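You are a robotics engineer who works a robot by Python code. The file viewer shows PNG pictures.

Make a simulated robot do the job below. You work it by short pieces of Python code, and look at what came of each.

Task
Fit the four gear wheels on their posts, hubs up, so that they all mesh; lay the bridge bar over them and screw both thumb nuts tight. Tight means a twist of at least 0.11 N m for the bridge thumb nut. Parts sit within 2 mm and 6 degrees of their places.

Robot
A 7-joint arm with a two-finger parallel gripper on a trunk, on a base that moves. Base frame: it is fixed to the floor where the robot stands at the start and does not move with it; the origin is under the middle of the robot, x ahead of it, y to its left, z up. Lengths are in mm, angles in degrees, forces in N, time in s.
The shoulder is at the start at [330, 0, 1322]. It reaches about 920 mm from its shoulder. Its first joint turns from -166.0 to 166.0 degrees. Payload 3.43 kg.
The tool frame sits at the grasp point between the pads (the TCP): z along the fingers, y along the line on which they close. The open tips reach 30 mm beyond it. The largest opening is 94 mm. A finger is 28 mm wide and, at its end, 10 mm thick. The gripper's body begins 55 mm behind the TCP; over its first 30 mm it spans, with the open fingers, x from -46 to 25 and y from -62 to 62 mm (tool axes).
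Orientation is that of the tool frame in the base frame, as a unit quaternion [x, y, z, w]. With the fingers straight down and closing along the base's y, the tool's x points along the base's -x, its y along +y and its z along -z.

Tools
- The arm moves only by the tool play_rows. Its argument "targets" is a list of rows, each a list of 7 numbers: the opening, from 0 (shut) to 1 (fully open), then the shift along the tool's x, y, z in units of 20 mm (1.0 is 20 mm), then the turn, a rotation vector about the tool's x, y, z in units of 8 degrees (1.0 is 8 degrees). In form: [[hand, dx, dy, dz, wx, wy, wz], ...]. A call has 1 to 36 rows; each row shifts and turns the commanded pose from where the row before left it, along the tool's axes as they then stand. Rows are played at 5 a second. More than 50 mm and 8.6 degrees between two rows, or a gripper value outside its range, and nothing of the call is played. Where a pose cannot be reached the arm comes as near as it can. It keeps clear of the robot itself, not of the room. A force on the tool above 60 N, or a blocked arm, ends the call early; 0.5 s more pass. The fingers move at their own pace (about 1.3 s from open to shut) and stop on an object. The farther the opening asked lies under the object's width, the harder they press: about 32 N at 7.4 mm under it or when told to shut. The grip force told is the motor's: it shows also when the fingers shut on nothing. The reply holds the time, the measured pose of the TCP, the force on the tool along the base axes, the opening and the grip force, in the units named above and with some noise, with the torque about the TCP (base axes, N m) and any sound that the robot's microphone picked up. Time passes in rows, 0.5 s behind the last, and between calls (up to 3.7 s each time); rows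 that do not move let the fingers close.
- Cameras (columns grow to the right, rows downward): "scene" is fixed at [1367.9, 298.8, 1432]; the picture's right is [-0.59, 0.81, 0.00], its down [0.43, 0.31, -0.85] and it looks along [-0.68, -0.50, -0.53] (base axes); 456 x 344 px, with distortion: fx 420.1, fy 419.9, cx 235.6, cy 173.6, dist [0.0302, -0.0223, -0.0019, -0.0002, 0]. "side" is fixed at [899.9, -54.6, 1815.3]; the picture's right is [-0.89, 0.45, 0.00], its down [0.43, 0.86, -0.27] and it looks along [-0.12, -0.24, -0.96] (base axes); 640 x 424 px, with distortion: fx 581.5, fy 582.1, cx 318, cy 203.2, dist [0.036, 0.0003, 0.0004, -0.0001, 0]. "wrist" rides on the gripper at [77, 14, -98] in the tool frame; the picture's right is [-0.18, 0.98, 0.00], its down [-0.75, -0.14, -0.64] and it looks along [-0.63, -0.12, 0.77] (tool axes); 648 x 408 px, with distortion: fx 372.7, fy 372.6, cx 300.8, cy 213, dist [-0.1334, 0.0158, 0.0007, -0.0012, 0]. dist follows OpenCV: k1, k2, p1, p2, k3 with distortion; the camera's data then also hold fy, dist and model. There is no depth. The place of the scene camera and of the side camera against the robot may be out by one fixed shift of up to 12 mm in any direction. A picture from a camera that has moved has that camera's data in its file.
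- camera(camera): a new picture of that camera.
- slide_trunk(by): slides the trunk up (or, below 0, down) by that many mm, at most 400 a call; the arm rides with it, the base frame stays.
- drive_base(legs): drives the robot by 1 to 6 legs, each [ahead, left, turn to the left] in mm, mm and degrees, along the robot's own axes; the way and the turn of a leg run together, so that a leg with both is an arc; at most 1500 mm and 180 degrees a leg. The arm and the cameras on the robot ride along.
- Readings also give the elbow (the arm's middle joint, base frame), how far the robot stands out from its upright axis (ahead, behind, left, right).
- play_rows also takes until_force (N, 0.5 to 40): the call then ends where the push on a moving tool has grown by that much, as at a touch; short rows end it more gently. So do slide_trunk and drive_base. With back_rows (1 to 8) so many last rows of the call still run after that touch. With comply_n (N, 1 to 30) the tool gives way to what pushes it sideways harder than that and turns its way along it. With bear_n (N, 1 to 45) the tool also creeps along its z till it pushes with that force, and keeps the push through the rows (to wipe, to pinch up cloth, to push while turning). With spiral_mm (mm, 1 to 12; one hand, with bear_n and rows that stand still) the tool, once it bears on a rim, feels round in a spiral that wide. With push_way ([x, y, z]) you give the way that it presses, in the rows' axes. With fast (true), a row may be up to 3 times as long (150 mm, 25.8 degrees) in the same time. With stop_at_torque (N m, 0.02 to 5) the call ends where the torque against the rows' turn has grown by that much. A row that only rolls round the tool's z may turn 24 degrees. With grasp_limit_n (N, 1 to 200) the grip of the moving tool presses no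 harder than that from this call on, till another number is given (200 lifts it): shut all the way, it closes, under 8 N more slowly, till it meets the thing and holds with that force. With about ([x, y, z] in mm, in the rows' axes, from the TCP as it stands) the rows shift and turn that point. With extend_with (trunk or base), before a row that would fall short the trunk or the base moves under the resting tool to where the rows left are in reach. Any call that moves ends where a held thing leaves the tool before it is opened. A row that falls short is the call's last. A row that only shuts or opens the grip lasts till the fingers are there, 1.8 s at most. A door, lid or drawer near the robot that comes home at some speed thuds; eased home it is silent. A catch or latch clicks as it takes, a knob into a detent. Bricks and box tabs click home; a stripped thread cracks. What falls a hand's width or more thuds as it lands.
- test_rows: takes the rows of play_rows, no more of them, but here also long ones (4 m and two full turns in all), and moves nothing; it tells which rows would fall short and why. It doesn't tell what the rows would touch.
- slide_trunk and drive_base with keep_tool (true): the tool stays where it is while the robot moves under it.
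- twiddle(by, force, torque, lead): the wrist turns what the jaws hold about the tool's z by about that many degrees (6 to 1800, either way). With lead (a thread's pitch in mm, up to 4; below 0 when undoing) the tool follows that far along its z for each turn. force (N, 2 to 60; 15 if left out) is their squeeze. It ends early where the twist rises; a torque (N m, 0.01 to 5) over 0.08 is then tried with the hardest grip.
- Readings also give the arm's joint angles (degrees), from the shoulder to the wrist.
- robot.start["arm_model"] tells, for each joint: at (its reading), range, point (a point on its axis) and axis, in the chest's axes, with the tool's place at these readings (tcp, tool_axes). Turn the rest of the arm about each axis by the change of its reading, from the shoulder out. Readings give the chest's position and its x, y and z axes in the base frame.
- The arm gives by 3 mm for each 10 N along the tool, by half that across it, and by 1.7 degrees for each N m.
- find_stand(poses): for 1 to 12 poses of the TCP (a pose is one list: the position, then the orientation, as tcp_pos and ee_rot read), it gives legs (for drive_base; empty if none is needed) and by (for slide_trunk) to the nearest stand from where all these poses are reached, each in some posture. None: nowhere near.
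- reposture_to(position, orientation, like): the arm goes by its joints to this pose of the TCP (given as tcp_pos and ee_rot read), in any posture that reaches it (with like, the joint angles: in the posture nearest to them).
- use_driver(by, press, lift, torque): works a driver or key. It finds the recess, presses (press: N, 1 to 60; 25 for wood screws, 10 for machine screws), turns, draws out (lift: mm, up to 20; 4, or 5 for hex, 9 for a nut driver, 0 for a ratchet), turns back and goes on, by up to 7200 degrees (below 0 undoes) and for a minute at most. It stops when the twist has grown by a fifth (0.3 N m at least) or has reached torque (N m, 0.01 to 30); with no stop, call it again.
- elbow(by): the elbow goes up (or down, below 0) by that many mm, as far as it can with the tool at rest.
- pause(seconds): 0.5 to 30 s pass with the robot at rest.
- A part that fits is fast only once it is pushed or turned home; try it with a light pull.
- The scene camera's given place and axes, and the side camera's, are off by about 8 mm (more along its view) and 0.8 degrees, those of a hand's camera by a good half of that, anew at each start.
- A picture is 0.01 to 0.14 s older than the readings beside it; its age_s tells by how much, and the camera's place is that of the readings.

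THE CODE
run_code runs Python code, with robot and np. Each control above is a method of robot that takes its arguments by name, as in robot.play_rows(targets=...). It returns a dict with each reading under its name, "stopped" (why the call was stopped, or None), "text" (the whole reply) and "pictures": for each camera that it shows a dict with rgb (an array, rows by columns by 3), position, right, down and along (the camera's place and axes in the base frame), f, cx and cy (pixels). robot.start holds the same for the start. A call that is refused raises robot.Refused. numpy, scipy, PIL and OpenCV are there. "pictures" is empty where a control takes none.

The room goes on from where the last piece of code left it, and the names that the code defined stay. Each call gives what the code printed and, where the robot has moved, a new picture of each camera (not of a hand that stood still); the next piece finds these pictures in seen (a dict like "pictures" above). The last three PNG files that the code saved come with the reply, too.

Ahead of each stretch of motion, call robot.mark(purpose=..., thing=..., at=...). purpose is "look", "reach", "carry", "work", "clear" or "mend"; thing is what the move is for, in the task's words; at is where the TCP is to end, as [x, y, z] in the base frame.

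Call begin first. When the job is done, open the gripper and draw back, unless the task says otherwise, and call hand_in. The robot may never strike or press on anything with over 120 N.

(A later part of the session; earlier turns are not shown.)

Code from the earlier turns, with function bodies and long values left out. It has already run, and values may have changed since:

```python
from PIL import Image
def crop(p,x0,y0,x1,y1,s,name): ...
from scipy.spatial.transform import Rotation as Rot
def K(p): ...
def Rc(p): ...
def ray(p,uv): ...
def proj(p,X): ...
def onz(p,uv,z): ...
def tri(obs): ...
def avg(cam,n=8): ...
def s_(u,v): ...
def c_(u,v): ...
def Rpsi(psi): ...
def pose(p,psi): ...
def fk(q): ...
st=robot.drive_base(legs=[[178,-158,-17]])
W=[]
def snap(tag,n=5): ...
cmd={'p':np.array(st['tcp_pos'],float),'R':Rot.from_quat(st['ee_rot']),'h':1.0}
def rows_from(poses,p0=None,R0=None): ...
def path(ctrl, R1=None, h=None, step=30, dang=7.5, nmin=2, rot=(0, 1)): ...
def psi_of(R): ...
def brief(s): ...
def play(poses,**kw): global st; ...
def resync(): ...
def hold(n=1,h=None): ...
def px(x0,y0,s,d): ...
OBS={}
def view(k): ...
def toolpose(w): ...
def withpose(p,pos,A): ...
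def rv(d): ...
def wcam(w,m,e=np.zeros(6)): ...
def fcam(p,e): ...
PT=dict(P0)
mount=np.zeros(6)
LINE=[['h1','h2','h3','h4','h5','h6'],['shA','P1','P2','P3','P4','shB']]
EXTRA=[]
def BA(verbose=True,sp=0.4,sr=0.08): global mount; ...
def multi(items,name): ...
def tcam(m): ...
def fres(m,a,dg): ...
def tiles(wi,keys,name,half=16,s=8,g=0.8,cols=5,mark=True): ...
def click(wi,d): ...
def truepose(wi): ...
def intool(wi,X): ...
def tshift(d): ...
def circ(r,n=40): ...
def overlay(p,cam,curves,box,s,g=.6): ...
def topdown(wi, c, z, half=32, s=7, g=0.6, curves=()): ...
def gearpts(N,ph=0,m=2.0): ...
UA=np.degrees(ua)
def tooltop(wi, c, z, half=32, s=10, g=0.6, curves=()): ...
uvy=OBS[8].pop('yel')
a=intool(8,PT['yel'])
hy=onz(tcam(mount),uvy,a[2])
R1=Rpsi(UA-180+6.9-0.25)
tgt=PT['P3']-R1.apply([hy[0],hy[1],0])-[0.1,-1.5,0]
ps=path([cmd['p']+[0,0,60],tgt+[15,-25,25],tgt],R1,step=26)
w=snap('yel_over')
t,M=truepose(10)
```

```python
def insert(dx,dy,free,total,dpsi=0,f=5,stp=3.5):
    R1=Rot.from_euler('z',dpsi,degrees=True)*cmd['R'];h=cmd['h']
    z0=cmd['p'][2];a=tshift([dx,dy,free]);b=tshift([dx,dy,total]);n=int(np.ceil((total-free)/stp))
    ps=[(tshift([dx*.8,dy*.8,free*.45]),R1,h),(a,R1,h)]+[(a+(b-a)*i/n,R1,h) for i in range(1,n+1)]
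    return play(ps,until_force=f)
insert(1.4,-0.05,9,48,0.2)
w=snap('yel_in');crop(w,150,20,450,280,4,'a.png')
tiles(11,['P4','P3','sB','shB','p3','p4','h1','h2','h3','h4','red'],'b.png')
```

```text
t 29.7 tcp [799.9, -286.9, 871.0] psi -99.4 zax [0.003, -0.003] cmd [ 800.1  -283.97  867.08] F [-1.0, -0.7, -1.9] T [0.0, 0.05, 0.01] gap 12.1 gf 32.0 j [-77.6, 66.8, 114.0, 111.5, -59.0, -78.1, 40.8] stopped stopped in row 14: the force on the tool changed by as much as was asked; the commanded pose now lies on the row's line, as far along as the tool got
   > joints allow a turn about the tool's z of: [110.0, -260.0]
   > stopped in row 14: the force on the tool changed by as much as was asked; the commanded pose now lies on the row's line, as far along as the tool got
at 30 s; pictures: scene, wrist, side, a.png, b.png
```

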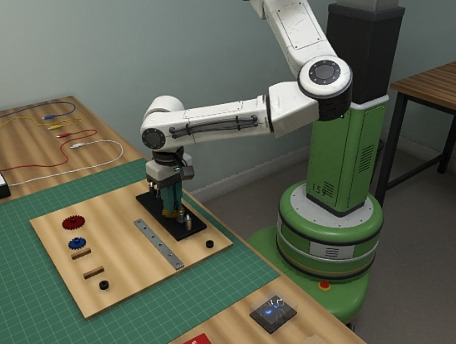

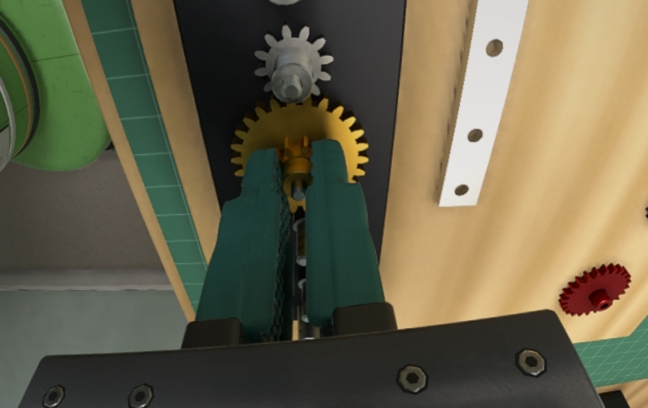

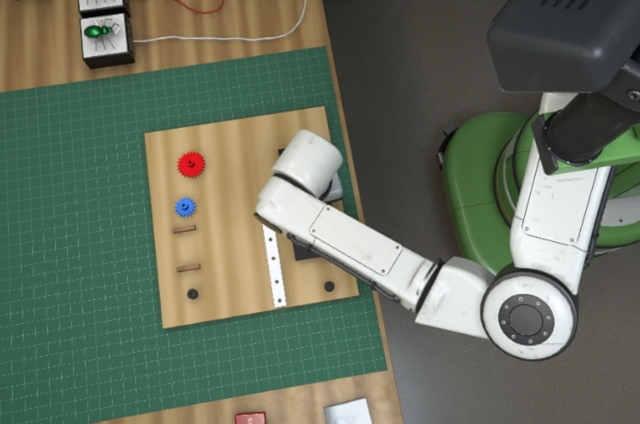

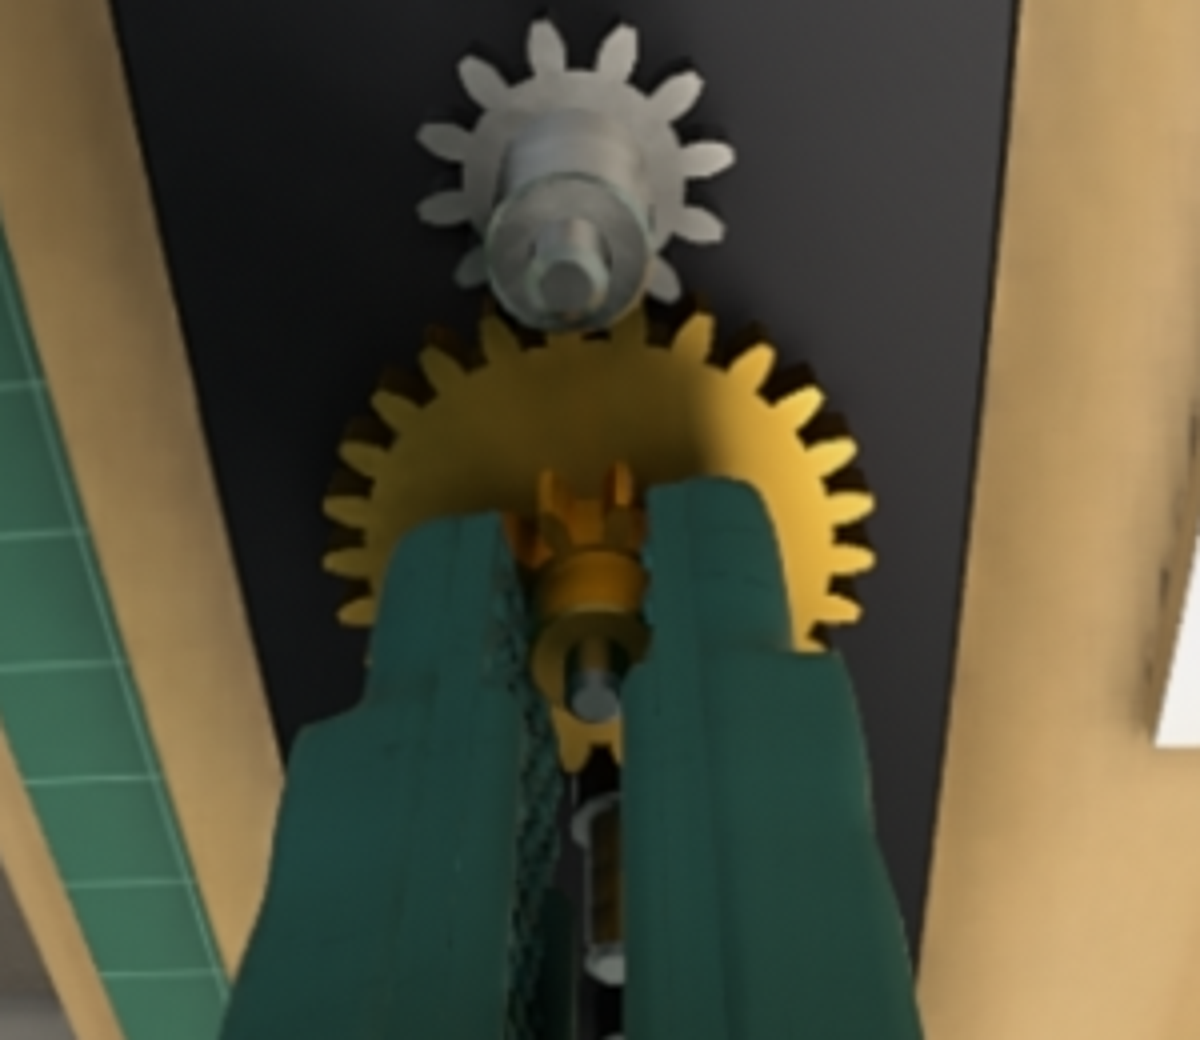

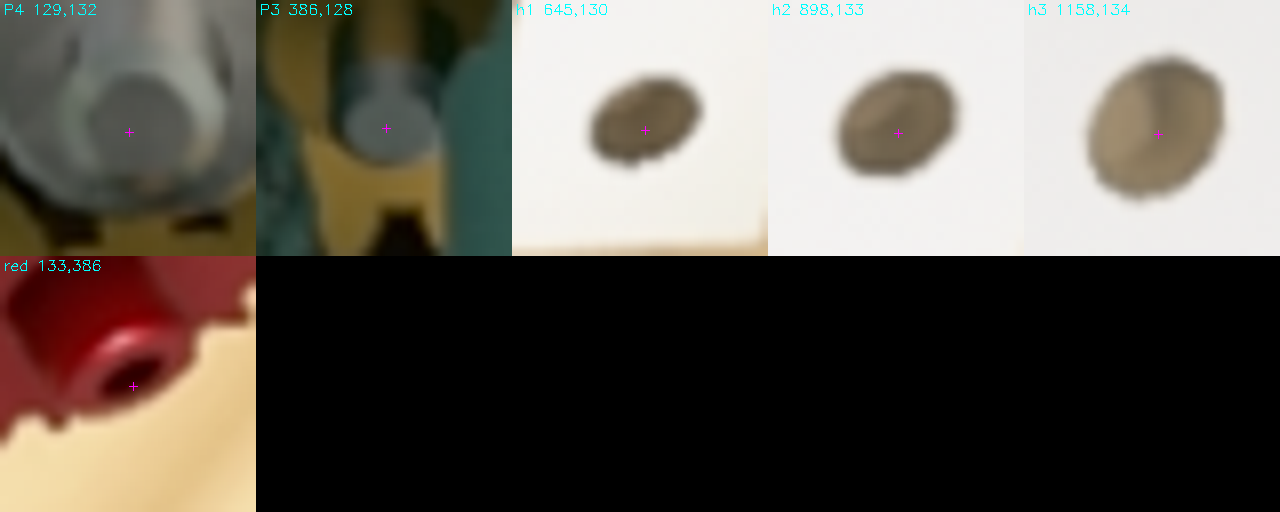

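```python
click(11,{'P4':(141,123),'P3':(390,128),'h1':(645,121),'h2':(897,124),'h3':(1156,127),'red':(132,378)})
BA(['P4','P3','P2','red'],sp=0.6,sr=0.12)
t,M=truepose(11);print(t,intool(11,PT['P3']),'tool az',psi_of(Rot.from_matrix(M))+180-UA)
cmd['p']=t.copy()
robot.mark(purpose='clear',thing='yellow gear wheel',at=list(t+[0,0,35]))
play(hold(1,h=0.26))
def Raz(az): return Rpsi(UA-180+az-0.1)
tgt=PT['red']+[0,0,42]
robot.mark(purpose='reach',thing='red gear wheel',at=list(PT['red']+[0,0,22]))
play(path([cmd['p']+[0,0,65],cmd['p']+[30,-25,55],tgt+[0,0,50],tgt],Raz(2)))
w=snap('red_near');crop(w,0,0,648,408,2,'a.png')
tiles(12,['red','blue','P1','c1','sA','shA','p1','p2','h1','h2','b1','b2'],'b.png')
```

```text
mount [ 1.71  0.65  9.63  0.15  0.33 -0.59] +- [0.28 0.24 0.38 0.07 0.07 0.1 ]
side [ 2.32  5.16  9.66  0.42 -0.01  0.68] rms 0.17 {}
scene [ 2.84 11.14 12.4   0.26  0.25 -0.2 ] rms 0.26 {}
w0 [-0.48 -1.15 -0.01  0.02  0.04  0.05] rms 0.22 {}
0 [-0.07 -0.25  0.6   0.05  0.05  0.08] rms 0.23 {}
1 [-0.04 -0.25  1.27  0.05 -0.01  0.03] rms 0.27 {'P3': [0.1, 0.8]}
2 [-0.26  0.   -0.29  0.02  0.05 -0.01] rms 0.14 {}
3 [ 0.18  0.18 -0.69 -0.02  0.01  0.09] rms 0.10 {}
4 [-0.95  0.27 -0.58  0.    0.14 -0.07] rms 0.18 {}
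5 [ 0.28 -0.16  0.34 -0.13 -0.05  0.02] rms 0.17 {}
6 [ 0.65 -0.36 -0.57  0.06  0.06  0.01] rms 0.22 {}
7 [-0.02  0.23  0.09  0.02 -0.01 -0.01] rms 0.16 {}
8 [-0.2   0.81 -0.21  0.   -0.02 -0.09] rms 0.09 {}
10 [ 0.7  -0.34 -0.06 -0.05 -0.01 -0.07] rms 0.12 {}
11 [-0.3  -0.04  0.31 -0.02 -0.11 -0.02] rms 0.20 {}
P4 [ 810.82 -249.45  854.86] [0.29 0.3  0.5 ]
P3 [ 800.   -286.06  854.86] [0.3  0.33 0.5 ]
P2 [ 790.23 -318.89  854.86] [0.34 0.39 0.51]
red [ 956.9  -460.97  827.53] [0.44 0.65 0.64]
[ 800.03 -286.66  871.5 ] [ 0.61 -0.18 16.64] tool az 6.985849886086527
t 30.4 tcp [800.3, -286.7, 870.6] psi -99.4 zax [0.003, -0.003] cmd [ 800.03 -286.66  871.5 ] F [0.2, -0.6, 0.5] T [-0.03, -0.02, 0.01] gap 24.3 gf 0.0 j [-77.6, 66.8, 114.0, 111.4, -59.0, -78.1, 40.9] stopped None
   > mean force: [-0.36, -0.43, -0.44]
   > joints allow a turn about the tool's z of: [110.0, -260.0]
t 33.2 tcp [958.1, -460.0, 868.7] psi -104.2 zax [-0.008, 0.001] cmd [ 956.9  -460.97  869.53] F [0.0, -0.6, 0.3] T [0.0, 0.0, 0.02] gap 24.3 gf 0.0 j [-38.2, 63.9, 94.6, 71.3, -66.5, -78.1, 51.2] stopped None
   > joints allow a turn about the tool's z of: [120.0, -250.0]
at 33 s; pictures: scene, wrist, side, a.png, b.png
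```

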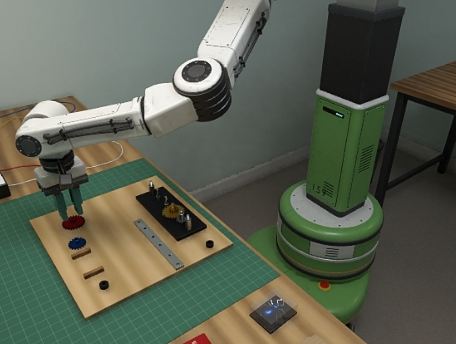

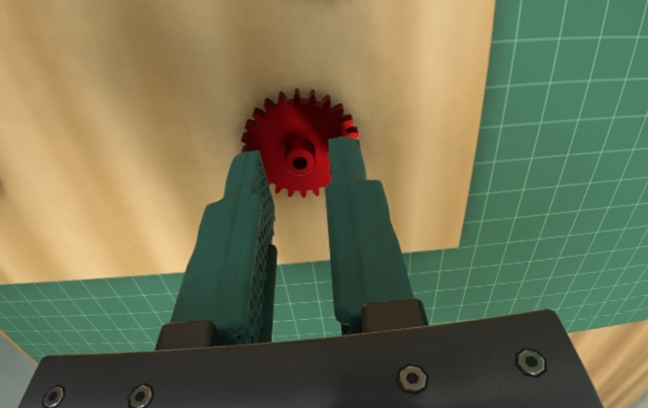

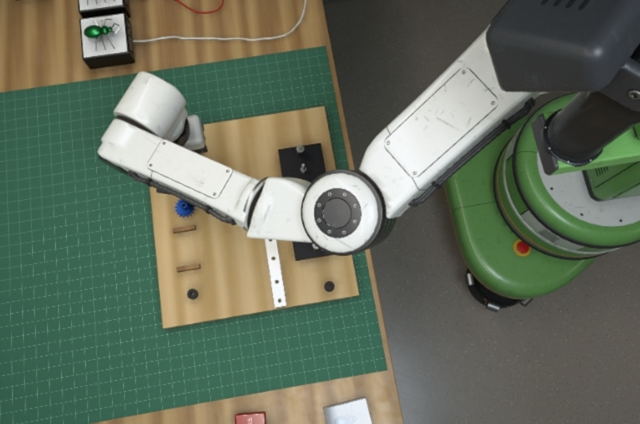

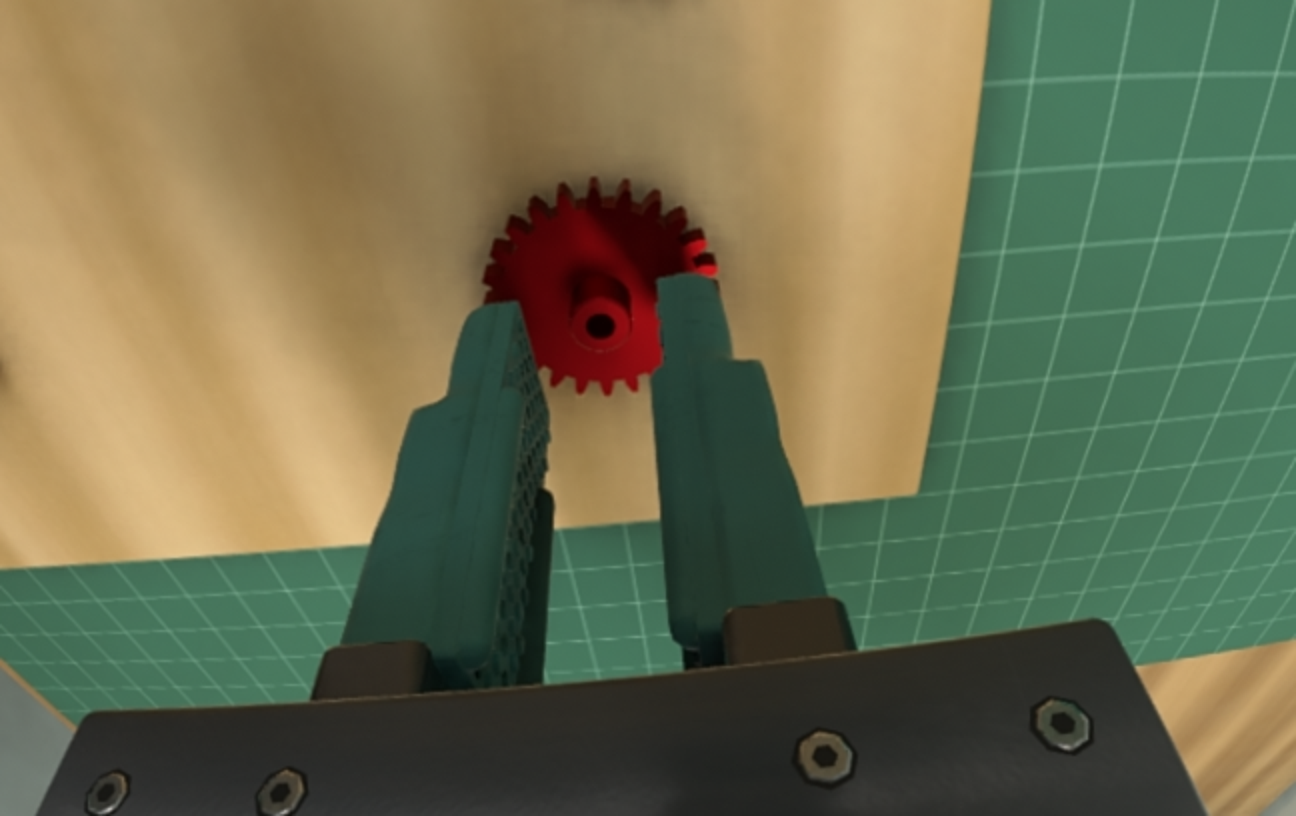

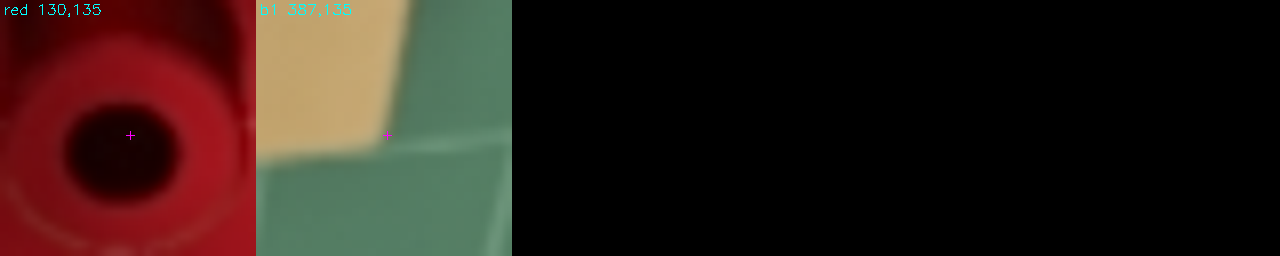

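```python
click(12,{'red':(122,153),'b1':(381,147)})
# use the TCP readings as further evidence of each view's pose
def readres(m,E,X): return np.concatenate([(toolpose(W[k])[0]+E[k][:3]-W[k]['tcp'])/0.7 for k in E if not isinstance(k,str)])
print(np.mean([toolpose(w)[0]-w['tcp'] for w in W],0),np.std([toolpose(w)[0]-w['tcp'] for w in W],0))
EXTRA.append(readres)
BA(['red','P2'],sp=0.6,sr=0.12)
def sync(wi):
    t,M=truepose(wi);print('sync',t-cmd['p'],np.degrees((Rot.from_matrix(M)*cmd['R'].inv()).as_rotvec()));cmd['p']=t.copy();cmd['R']=Rot.from_matrix(M)
sync(12);print(intool(12,PT['red']))
play(path([PT['red']+[0,0,21.5]],Raz(2),h=0.22,step=6),until_force=4)
if st['stopped'] is None:
    play(hold(1,h=0.0))
w=snap('red_grip');crop(w,0,0,648,408,2,'a.png')
tiles(13,['red','b1'],'b.png')
```

```text
[0.27 0.58 0.38] [0.66 0.67 0.59]
mount [ 1.73  0.65  9.64  0.16  0.33 -0.59] +- [0.27 0.23 0.37 0.07 0.07 0.08]
side [ 2.09  5.51  9.87  0.38 -0.01  0.69] rms 0.17 {}
scene [ 2.81 11.4  12.52  0.25  0.25 -0.19] rms 0.26 {}
w0 [-0.91 -1.12 -0.04  0.03  0.04  0.04] rms 0.22 {}
0 [-0.38 -0.38  0.35  0.01  0.05  0.09] rms 0.23 {}
1 [-0.13 -0.54  1.07  0.05 -0.    0.03] rms 0.28 {}
2 [-0.38 -0.3  -0.55  0.02  0.05 -0.01] rms 0.14 {}
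3 [ 0.07 -0.11 -0.96 -0.02  0.01  0.09] rms 0.09 {}
4 [-1.14 -0.01 -0.67  0.    0.15 -0.07] rms 0.18 {}
5 [ 0.05 -0.47  0.15 -0.12 -0.06  0.02] rms 0.17 {}
6 [ 0.46 -0.6  -0.6   0.04  0.05  0.  ] rms 0.25 {}
7 [-0.19 -0.22 -0.13  0.01 -0.03 -0.01] rms 0.16 {}
8 [-0.33  0.35 -0.43  0.   -0.02 -0.09] rms 0.09 {}
10 [ 0.46 -0.69 -0.27 -0.05 -0.02 -0.06] rms 0.12 {}
11 [-0.52 -0.36  0.14 -0.02 -0.11 -0.02] rms 0.21 {}
12 [ 0.64  0.32 -0.23  0.03  0.01 -0.  ] rms 0.05 {}
red [ 956.75 -461.41  827.29] [0.33 0.46 0.54]
P2 [ 789.99 -319.28  854.58] [0.29 0.34 0.47]
sync [ 0.52  0.81 -1.04] [-0.04  0.29  0.31]
[-1.31 -0.15 41.19]
t 34.7 tcp [957.2, -461.6, 849.6] psi -104.8 zax [0.004, -0.005] cmd [ 956.75 -461.41  848.79] F [-0.5, -0.4, 0.4] T [-0.02, -0.01, 0.03] gap 21.1 gf 0.1 j [-37.6, 62.3, 95.1, 69.5, -65.0, -76.0, 52.2] stopped None
   > joints allow a turn about the tool's z of: [120.0, -250.0]
t 35.5 tcp [957.4, -461.7, 850.1] psi -104.8 zax [0.004, -0.005] cmd [ 956.75 -461.41  848.79] F [-1.1, 0.5, -0.2] T [0.03, 0.0, 0.02] gap 11.9 gf 31.6 j [-37.6, 62.3, 95.0, 69.5, -65.0, -76.1, 52.2] stopped None
   > mean force: [-0.23, -0.06, 0.15]
   > joints allow a turn about the tool's z of: [120.0, -250.0]
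at 36 s; pictures: scene, wrist, side, a.png, b.png
```

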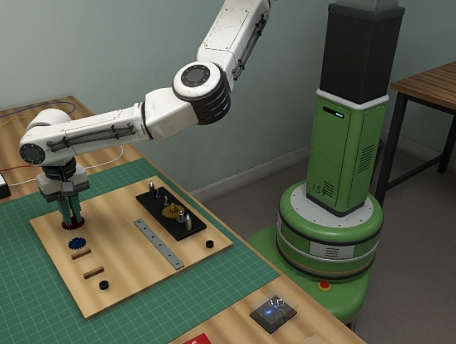

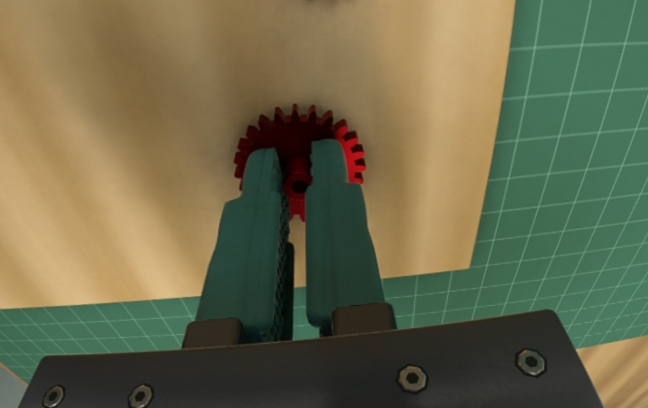

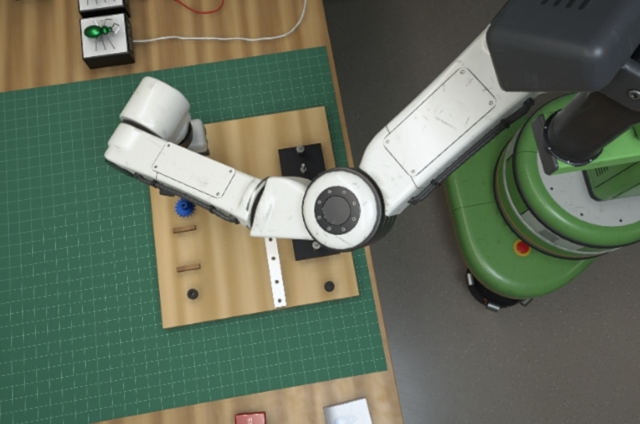

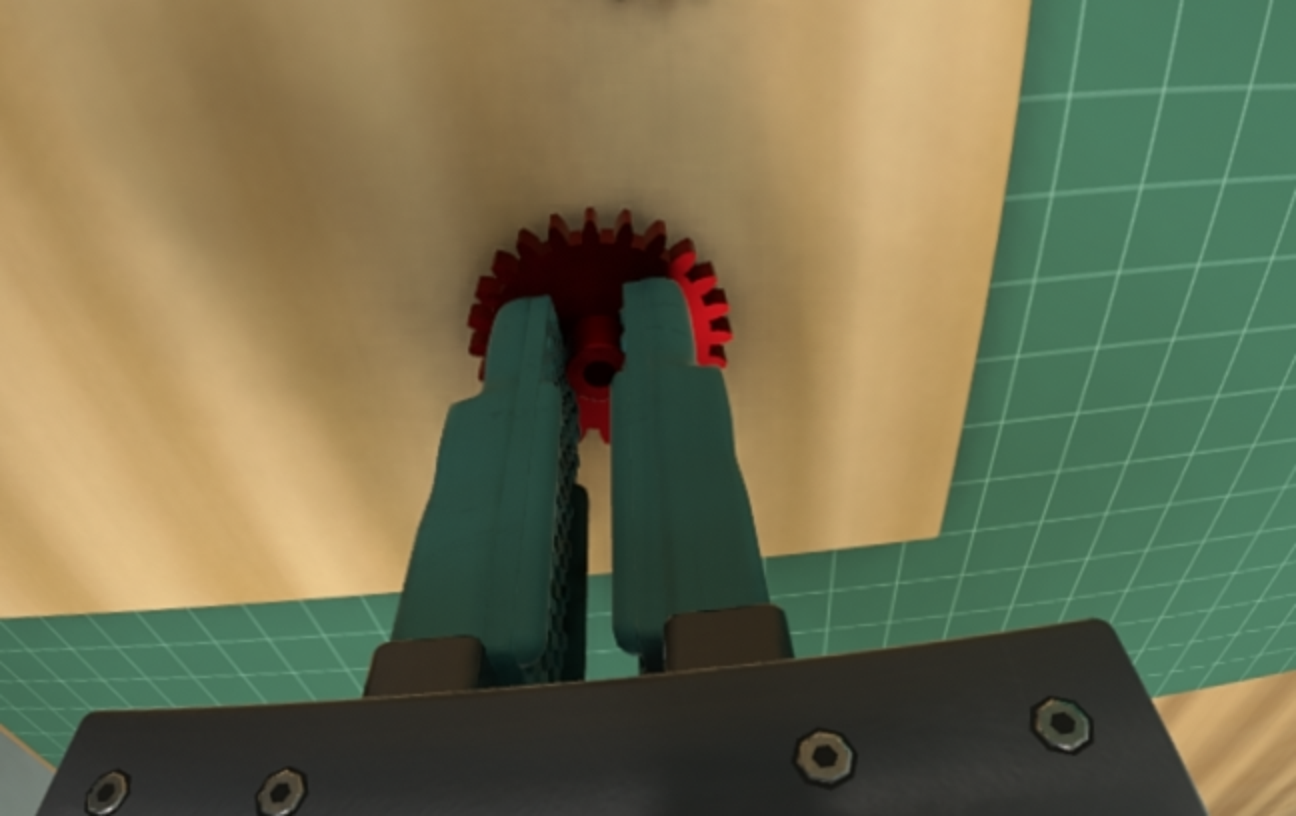

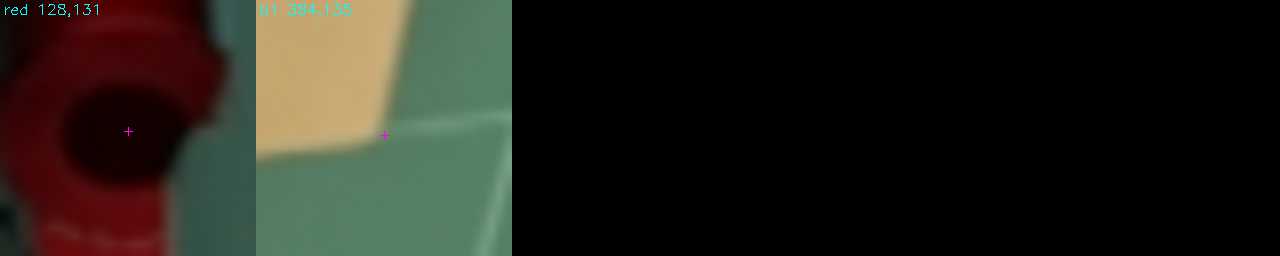

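```python
click(13,{'red':(126,135),'b1':(379,141)});uvr=OBS[13]['red'].copy()
BA(['red','P2','c2'],sp=0.6,sr=0.12)
a=intool(13,PT['red']);hr=onz(tcam(mount),uvr,a[2]);print(a,hr,truepose(13)[0]-cmd['p'])
def liftpath(ctrl,R1,**kw):
    p0=cmd['p'].copy();pre=[(p0+[0,0,z],cmd['R'],cmd['h']) for z in(2,7)]
    cmd['p']=pre[-1][0];ps=path(ctrl,R1,**kw);cmd['p']=p0
    return pre+ps
R1=Raz(4.3)
tgt=PT['P2']-R1.apply([hr[0],hr[1],0]);tgt[2]=PT['P2'][2]+hr[2]+16+14
robot.mark(purpose='carry',thing='red gear wheel',at=[tgt[0],tgt[1],872])
ps=liftpath([cmd['p']+[0,0,85],tgt+[30,-25,30],tgt],R1,step=28)
print(np.array([p[0] for p in ps]))
play(ps)
w=snap('red_over');crop(w,0,0,648,408,2,'a.png')
tiles(14,['P4','P3','h1','h2','h3','blue','p1','b1','b2','sA'],'b.png')
```

```text
mount [ 1.73  0.66  9.64  0.16  0.33 -0.59] +- [0.27 0.22 0.37 0.07 0.07 0.08]
side [ 2.07  5.67  9.93  0.37 -0.01  0.69] rms 0.17 {}
scene [ 2.84 11.48 12.58  0.25  0.24 -0.19] rms 0.26 {}
w0 [-0.88 -1.11 -0.04  0.03  0.05  0.04] rms 0.23 {}
0 [-0.37 -0.37  0.36  0.01  0.04  0.09] rms 0.23 {}
1 [-0.12 -0.55  1.08  0.05 -0.    0.03] rms 0.28 {}
2 [-0.37 -0.31 -0.55  0.02  0.05 -0.01] rms 0.14 {}
3 [ 0.08 -0.12 -0.96 -0.02  0.01  0.09] rms 0.09 {}
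4 [-1.14 -0.01 -0.67 -0.    0.15 -0.07] rms 0.18 {}
5 [ 0.05 -0.47  0.15 -0.12 -0.06  0.02] rms 0.17 {}
6 [ 0.46 -0.6  -0.6   0.04  0.05  0.  ] rms 0.25 {}
7 [-0.2  -0.27 -0.11  0.01 -0.03 -0.02] rms 0.16 {}
8 [-0.34  0.32 -0.41  0.   -0.03 -0.1 ] rms 0.09 {}
10 [ 0.45 -0.69 -0.27 -0.06 -0.03 -0.07] rms 0.11 {}
11 [-0.53 -0.36  0.13 -0.02 -0.11 -0.02] rms 0.21 {}
12 [ 0.7   0.23 -0.27  0.03  0.01 -0.03] rms 0.09 {}
13 [ 0.25 -0.02 -0.16  0.02  0.    0.06] rms 0.08 {}
red [ 956.81 -461.56  827.18] [0.29 0.42 0.51]
P2 [ 789.98 -319.3   854.57] [0.29 0.34 0.46]
c2 [ 789.98 -319.3   832.95] [0.29 0.34 0.5 ]
[-0.31 -0.11 23.13] [-0.3  -0.07 23.13] [0.16 0.18 1.51]
[[ 956.75 -461.41  850.79]
 [ 956.75 -461.41  855.79]
 [ 955.84 -460.62  866.49]
 [ 948.6  -454.41  885.62]
 [ 932.88 -440.92  902.65]
 [ 914.17 -424.87  913.45]
 [ 894.36 -407.88  920.14]
 [ 874.08 -390.51  923.84]
 [ 853.62 -373.01  925.04]
 [ 833.15 -355.52  923.81]
 [ 812.88 -338.25  919.68]
 [ 797.24 -325.    913.1 ]
 [ 790.11 -319.02  907.69]]
t 39.2 tcp [790.2, -317.8, 906.6] psi -102.8 zax [-0.001, 0.002] cmd [ 790.11 -319.02  907.69] F [-0.9, 0.3, -0.3] T [-0.06, 0.0, -0.02] gap 11.9 gf 32.2 j [-73.1, 68.3, 110.8, 116.3, -61.1, -82.5, 37.1] stopped None
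   > joints allow a turn about the tool's z of: [100.0, -240.0]
at 39 s; pictures: scene, wrist, side, a.png, b.png
```

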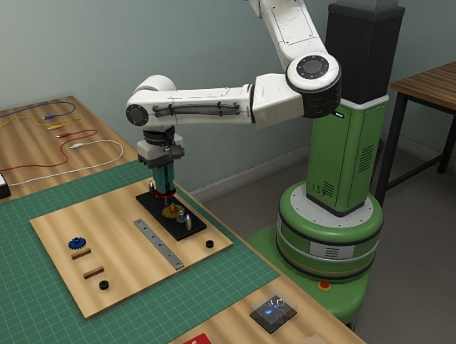

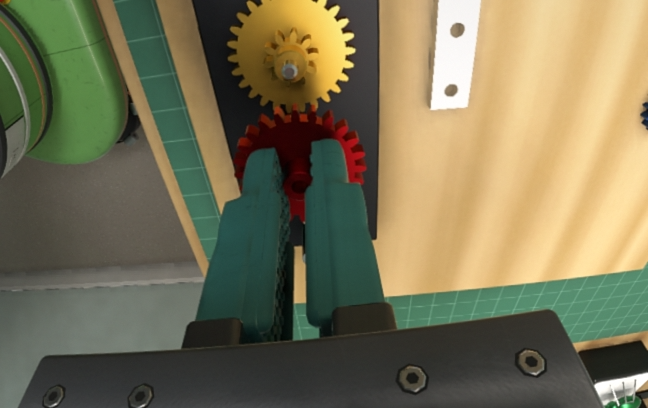

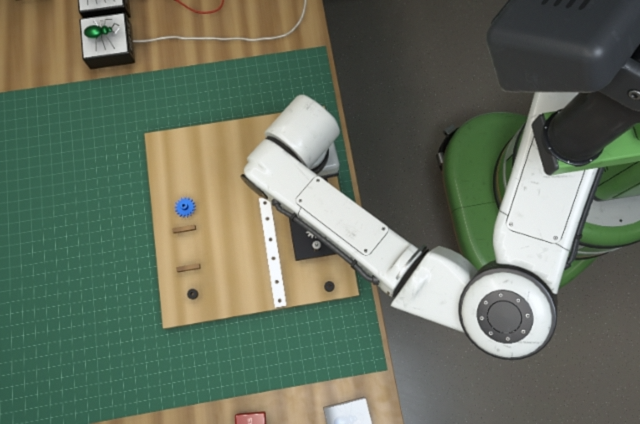

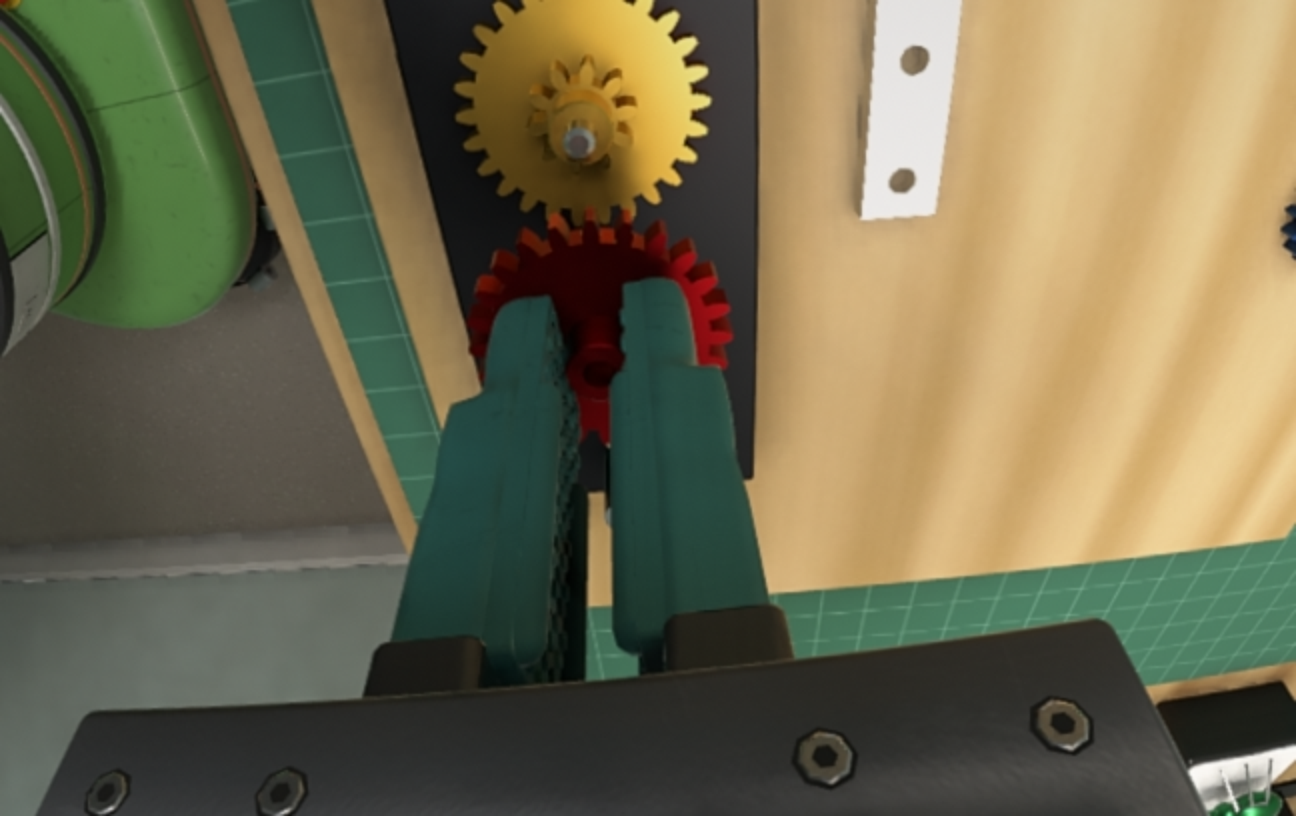

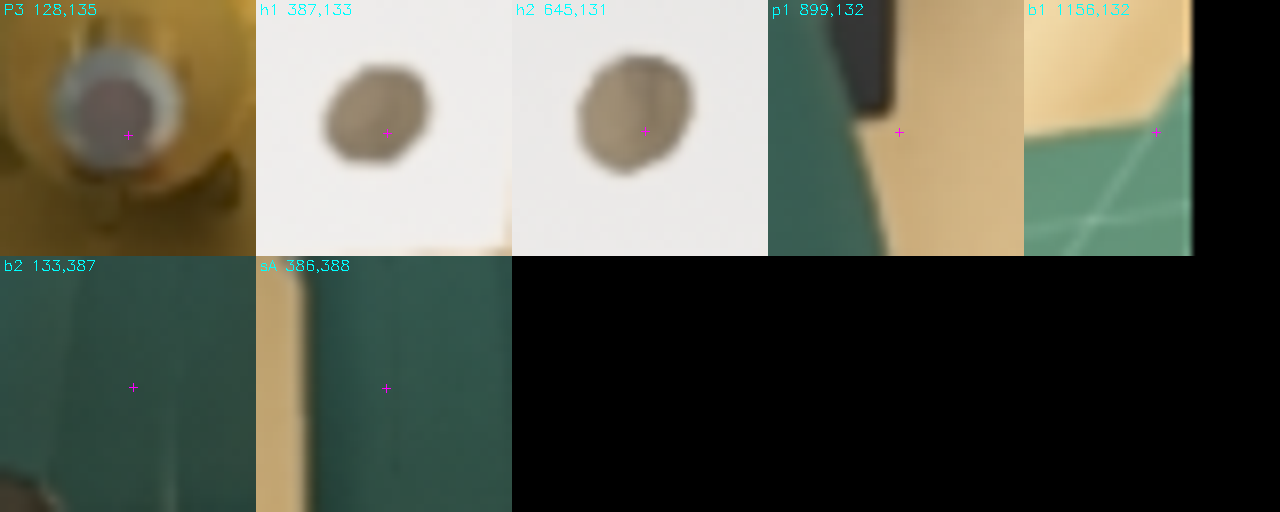

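```python
click(14,{'P3':(116,116),'h1':(377,114),'h2':(635,113),'p1':(893,118),'b1':(1154,119)})
def spacing(m,E,X):
    a=['h6','h5','h4','h3','h2','h1'];b=LINE[1]
    return [(np.linalg.norm((X[a[i]]-X[a[i+1]])[:2])-np.linalg.norm((X[b[i]]-X[b[i+1]])[:2]))/0.1 for i in range(5)]
for g in LINE:print([round(float(np.linalg.norm((PT[a]-PT[b])[:2])),2) for a,b in zip(g,g[1:])])
EXTRA.append(spacing)
BA(['P3','P2','P1'],sp=0.6,sr=0.12)
for g in LINE:
    d=(PT[g[-1]]-PT[g[0]])[:2];d/=np.linalg.norm(d);print([round(float(np.linalg.norm((PT[a]-PT[b])[:2])),2) for a,b in zip(g,g[1:])],[round(float(d[0]*(PT[a]-PT[g[0]])[1]-d[1]*(PT[a]-PT[g[0]])[0]),2) for a in g])
t,M=truepose(14);print(t-cmd['p'],'post in tool',intool(14,PT['P2']),intool(14,PT['c2']),'held',hr,'tool az',psi_of(Rot.from_matrix(M))+180-UA)
Image.fromarray(np.vstack([np.hstack([tooltop(14,hr,hr[2]+10,g=.5,curves=[gearpts(24,-6)]),topdown(14,PT['P3'],PT['c3'][2]+14,half=16,s=20,g=.9,curves=[gearpts(10,UA+22)])]),
np.hstack([tooltop(14,hr,hr[2],half=16,s=20,g=.5,curves=[circ(3),circ(6)]),topdown(14,PT['P3'],PT['c3'][2]+6,g=.9,curves=[gearpts(26,UA+3.2)])])])).save('a.png')
```

```text
[29.82, 38.16, 34.16, 41.28, 32.63]
[32.62, 41.11, 34.26, 38.2, 29.86]
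mount [ 1.74  0.66  9.64  0.14  0.32 -0.57] +- [0.27 0.22 0.37 0.07 0.07 0.08]
side [ 1.62  6.01  9.87  0.36 -0.04  0.68] rms 0.17 {}
scene [ 2.84 11.52 12.76  0.25  0.23 -0.2 ] rms 0.26 {}
w0 [-0.81 -1.05 -0.04  0.03  0.04  0.04] rms 0.23 {}
0 [-0.4  -0.35  0.33  0.01  0.05  0.09] rms 0.23 {}
1 [-0.14 -0.53  1.03  0.06  0.    0.03] rms 0.28 {'P3': [0.1, 0.8]}
2 [-0.38 -0.3  -0.61  0.03  0.06 -0.01] rms 0.15 {}
3 [ 0.07 -0.12 -1.01 -0.02  0.01  0.09] rms 0.09 {}
4 [-1.19  0.05 -0.73  0.01  0.15 -0.07] rms 0.18 {}
5 [ 0.02 -0.41  0.09 -0.11 -0.06  0.03] rms 0.17 {}
6 [ 0.43 -0.54 -0.65  0.05  0.06  0.01] rms 0.26 {}
7 [-0.26 -0.25 -0.16  0.02 -0.03 -0.01] rms 0.16 {}
8 [-0.39  0.34 -0.47  0.   -0.02 -0.1 ] rms 0.10 {}
10 [ 0.41 -0.62 -0.32 -0.05 -0.02 -0.06] rms 0.11 {}
11 [-0.56 -0.3   0.07 -0.01 -0.1  -0.01] rms 0.21 {}
12 [ 0.68  0.23 -0.27  0.03  0.02 -0.03] rms 0.09 {}
13 [ 0.23 -0.02 -0.17  0.02  0.    0.06] rms 0.09 {}
14 [ 0.09 -0.85  0.3  -0.08 -0.05 -0.05] rms 0.11 {}
P3 [ 799.71 -286.4   854.49] [0.24 0.27 0.45]
P2 [ 789.96 -319.15  854.5 ] [0.27 0.3  0.46]
P1 [ 778.46 -358.75  854.49] [0.3  0.32 0.46]
[29.81, 38.18, 34.17, 41.25, 32.64] [0.0, 0.0, 0.05, 0.07, 0.0, 0.0]
[32.63, 41.23, 34.17, 38.2, 29.83] [0.0, -0.16, 0.04, -0.02, -0.01, 0.0]
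[ 0.75  1.33 -0.23] post in tool [-1.72 -0.55 52.96] [-1.77 -0.55 74.58] held [-0.3  -0.07 23.13] tool az 3.58541983407315
Traceback (most recent call last):
  File "code31", line 13, in <module>
    np.hstack([tooltop(14,hr,hr[2],half=16,s=20,g=.5,curves=[circ(3),circ(6)]),topdown(14,PT['P3'],PT['c3'][2]+6,g=.9,curves=[gearpts(26,UA+3.2)])])])).save('a.png')
    ~~~~~~~~~^^^^^^^^^^^^^^^^^^^^^^^^^^^^^^^^^^^^^^^^^^^^^^^^^^^^^^^^^^^^^^^^^^^^^^^^^^^^^^^^^^^^^^^^^^^^^^^^^^^^^^^^^^^^^^^^^^^^^^^^^^^^^^^^^^^^^^^
ValueError: all the input array dimensions except for the concatenation axis must match exactly, but along dimension 0, the array at index 0 has size 640 and the array at index 1 has size 448
at 39 s; pictures: none, as the robot has not moved
```

```python
Image.fromarray(np.vstack([np.hstack([tooltop(14,hr,hr[2]+10,g=.5,curves=[gearpts(24,-6)]),topdown(14,PT['P3'],PT['c3'][2]+14,half=16,s=20,g=.9,curves=[gearpts(10,UA+22)])]),
np.hstack([tooltop(14,hr,hr[2],half=16,s=20,g=.5,curves=[circ(3),circ(6)]),topdown(14,PT['P3'],PT['c3'][2]+6,s=10,g=.9,curves=[gearpts(26,UA+3.2)])])])).save('a.png')
```

```text
at 39 s; pictures: a.png
```

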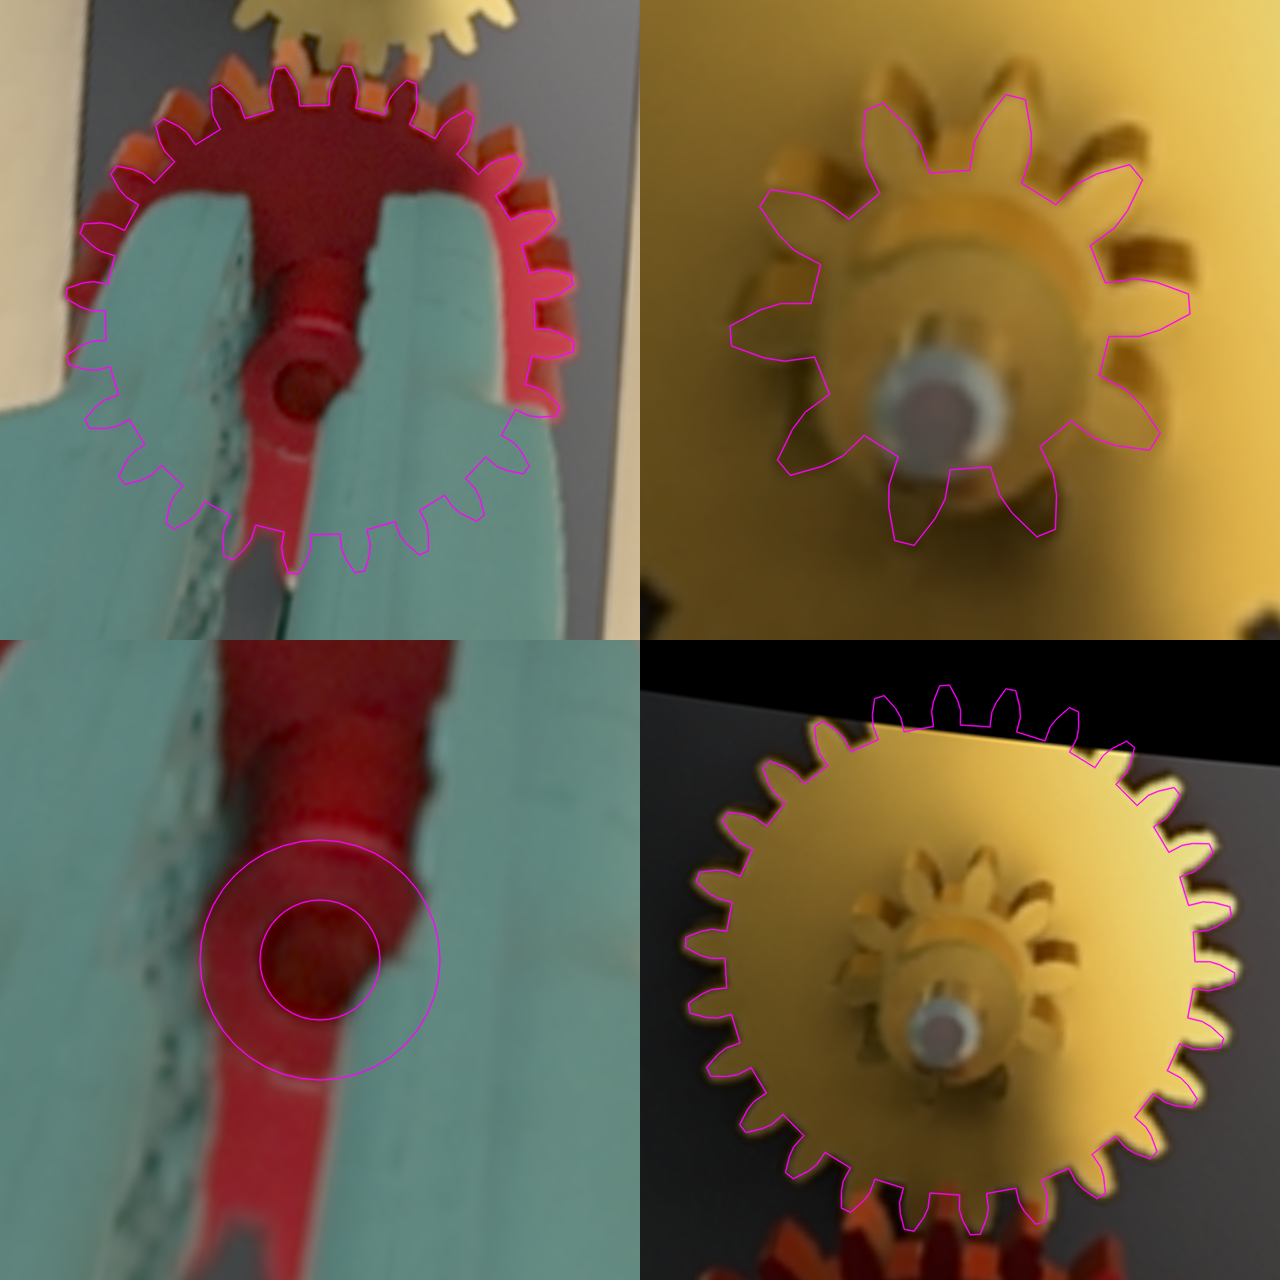

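```python
insert(-1.4,-0.45,7,36.5,0.7)
w=snap('red_in');crop(w,150,0,450,280,4,'a.png')
tiles(15,['P3','P2','h1','h2','p1'],'b.png')
```

```text
t 41.8 tcp [790.6, -319.9, 870.5] psi -102.0 zax [0.0, 0.003] cmd [ 789.37 -320.29  871.19] F [-0.5, 0.6, 0.7] T [0.02, 0.02, -0.02] gap 11.9 gf 32.2 j [-73.1, 65.4, 113.8, 112.6, -57.7, -79.7, 37.8] stopped None
   > joints allow a turn about the tool's z of: [120.0, -250.0]
at 42 s; pictures: scene, wrist, side, a.png, b.png
```

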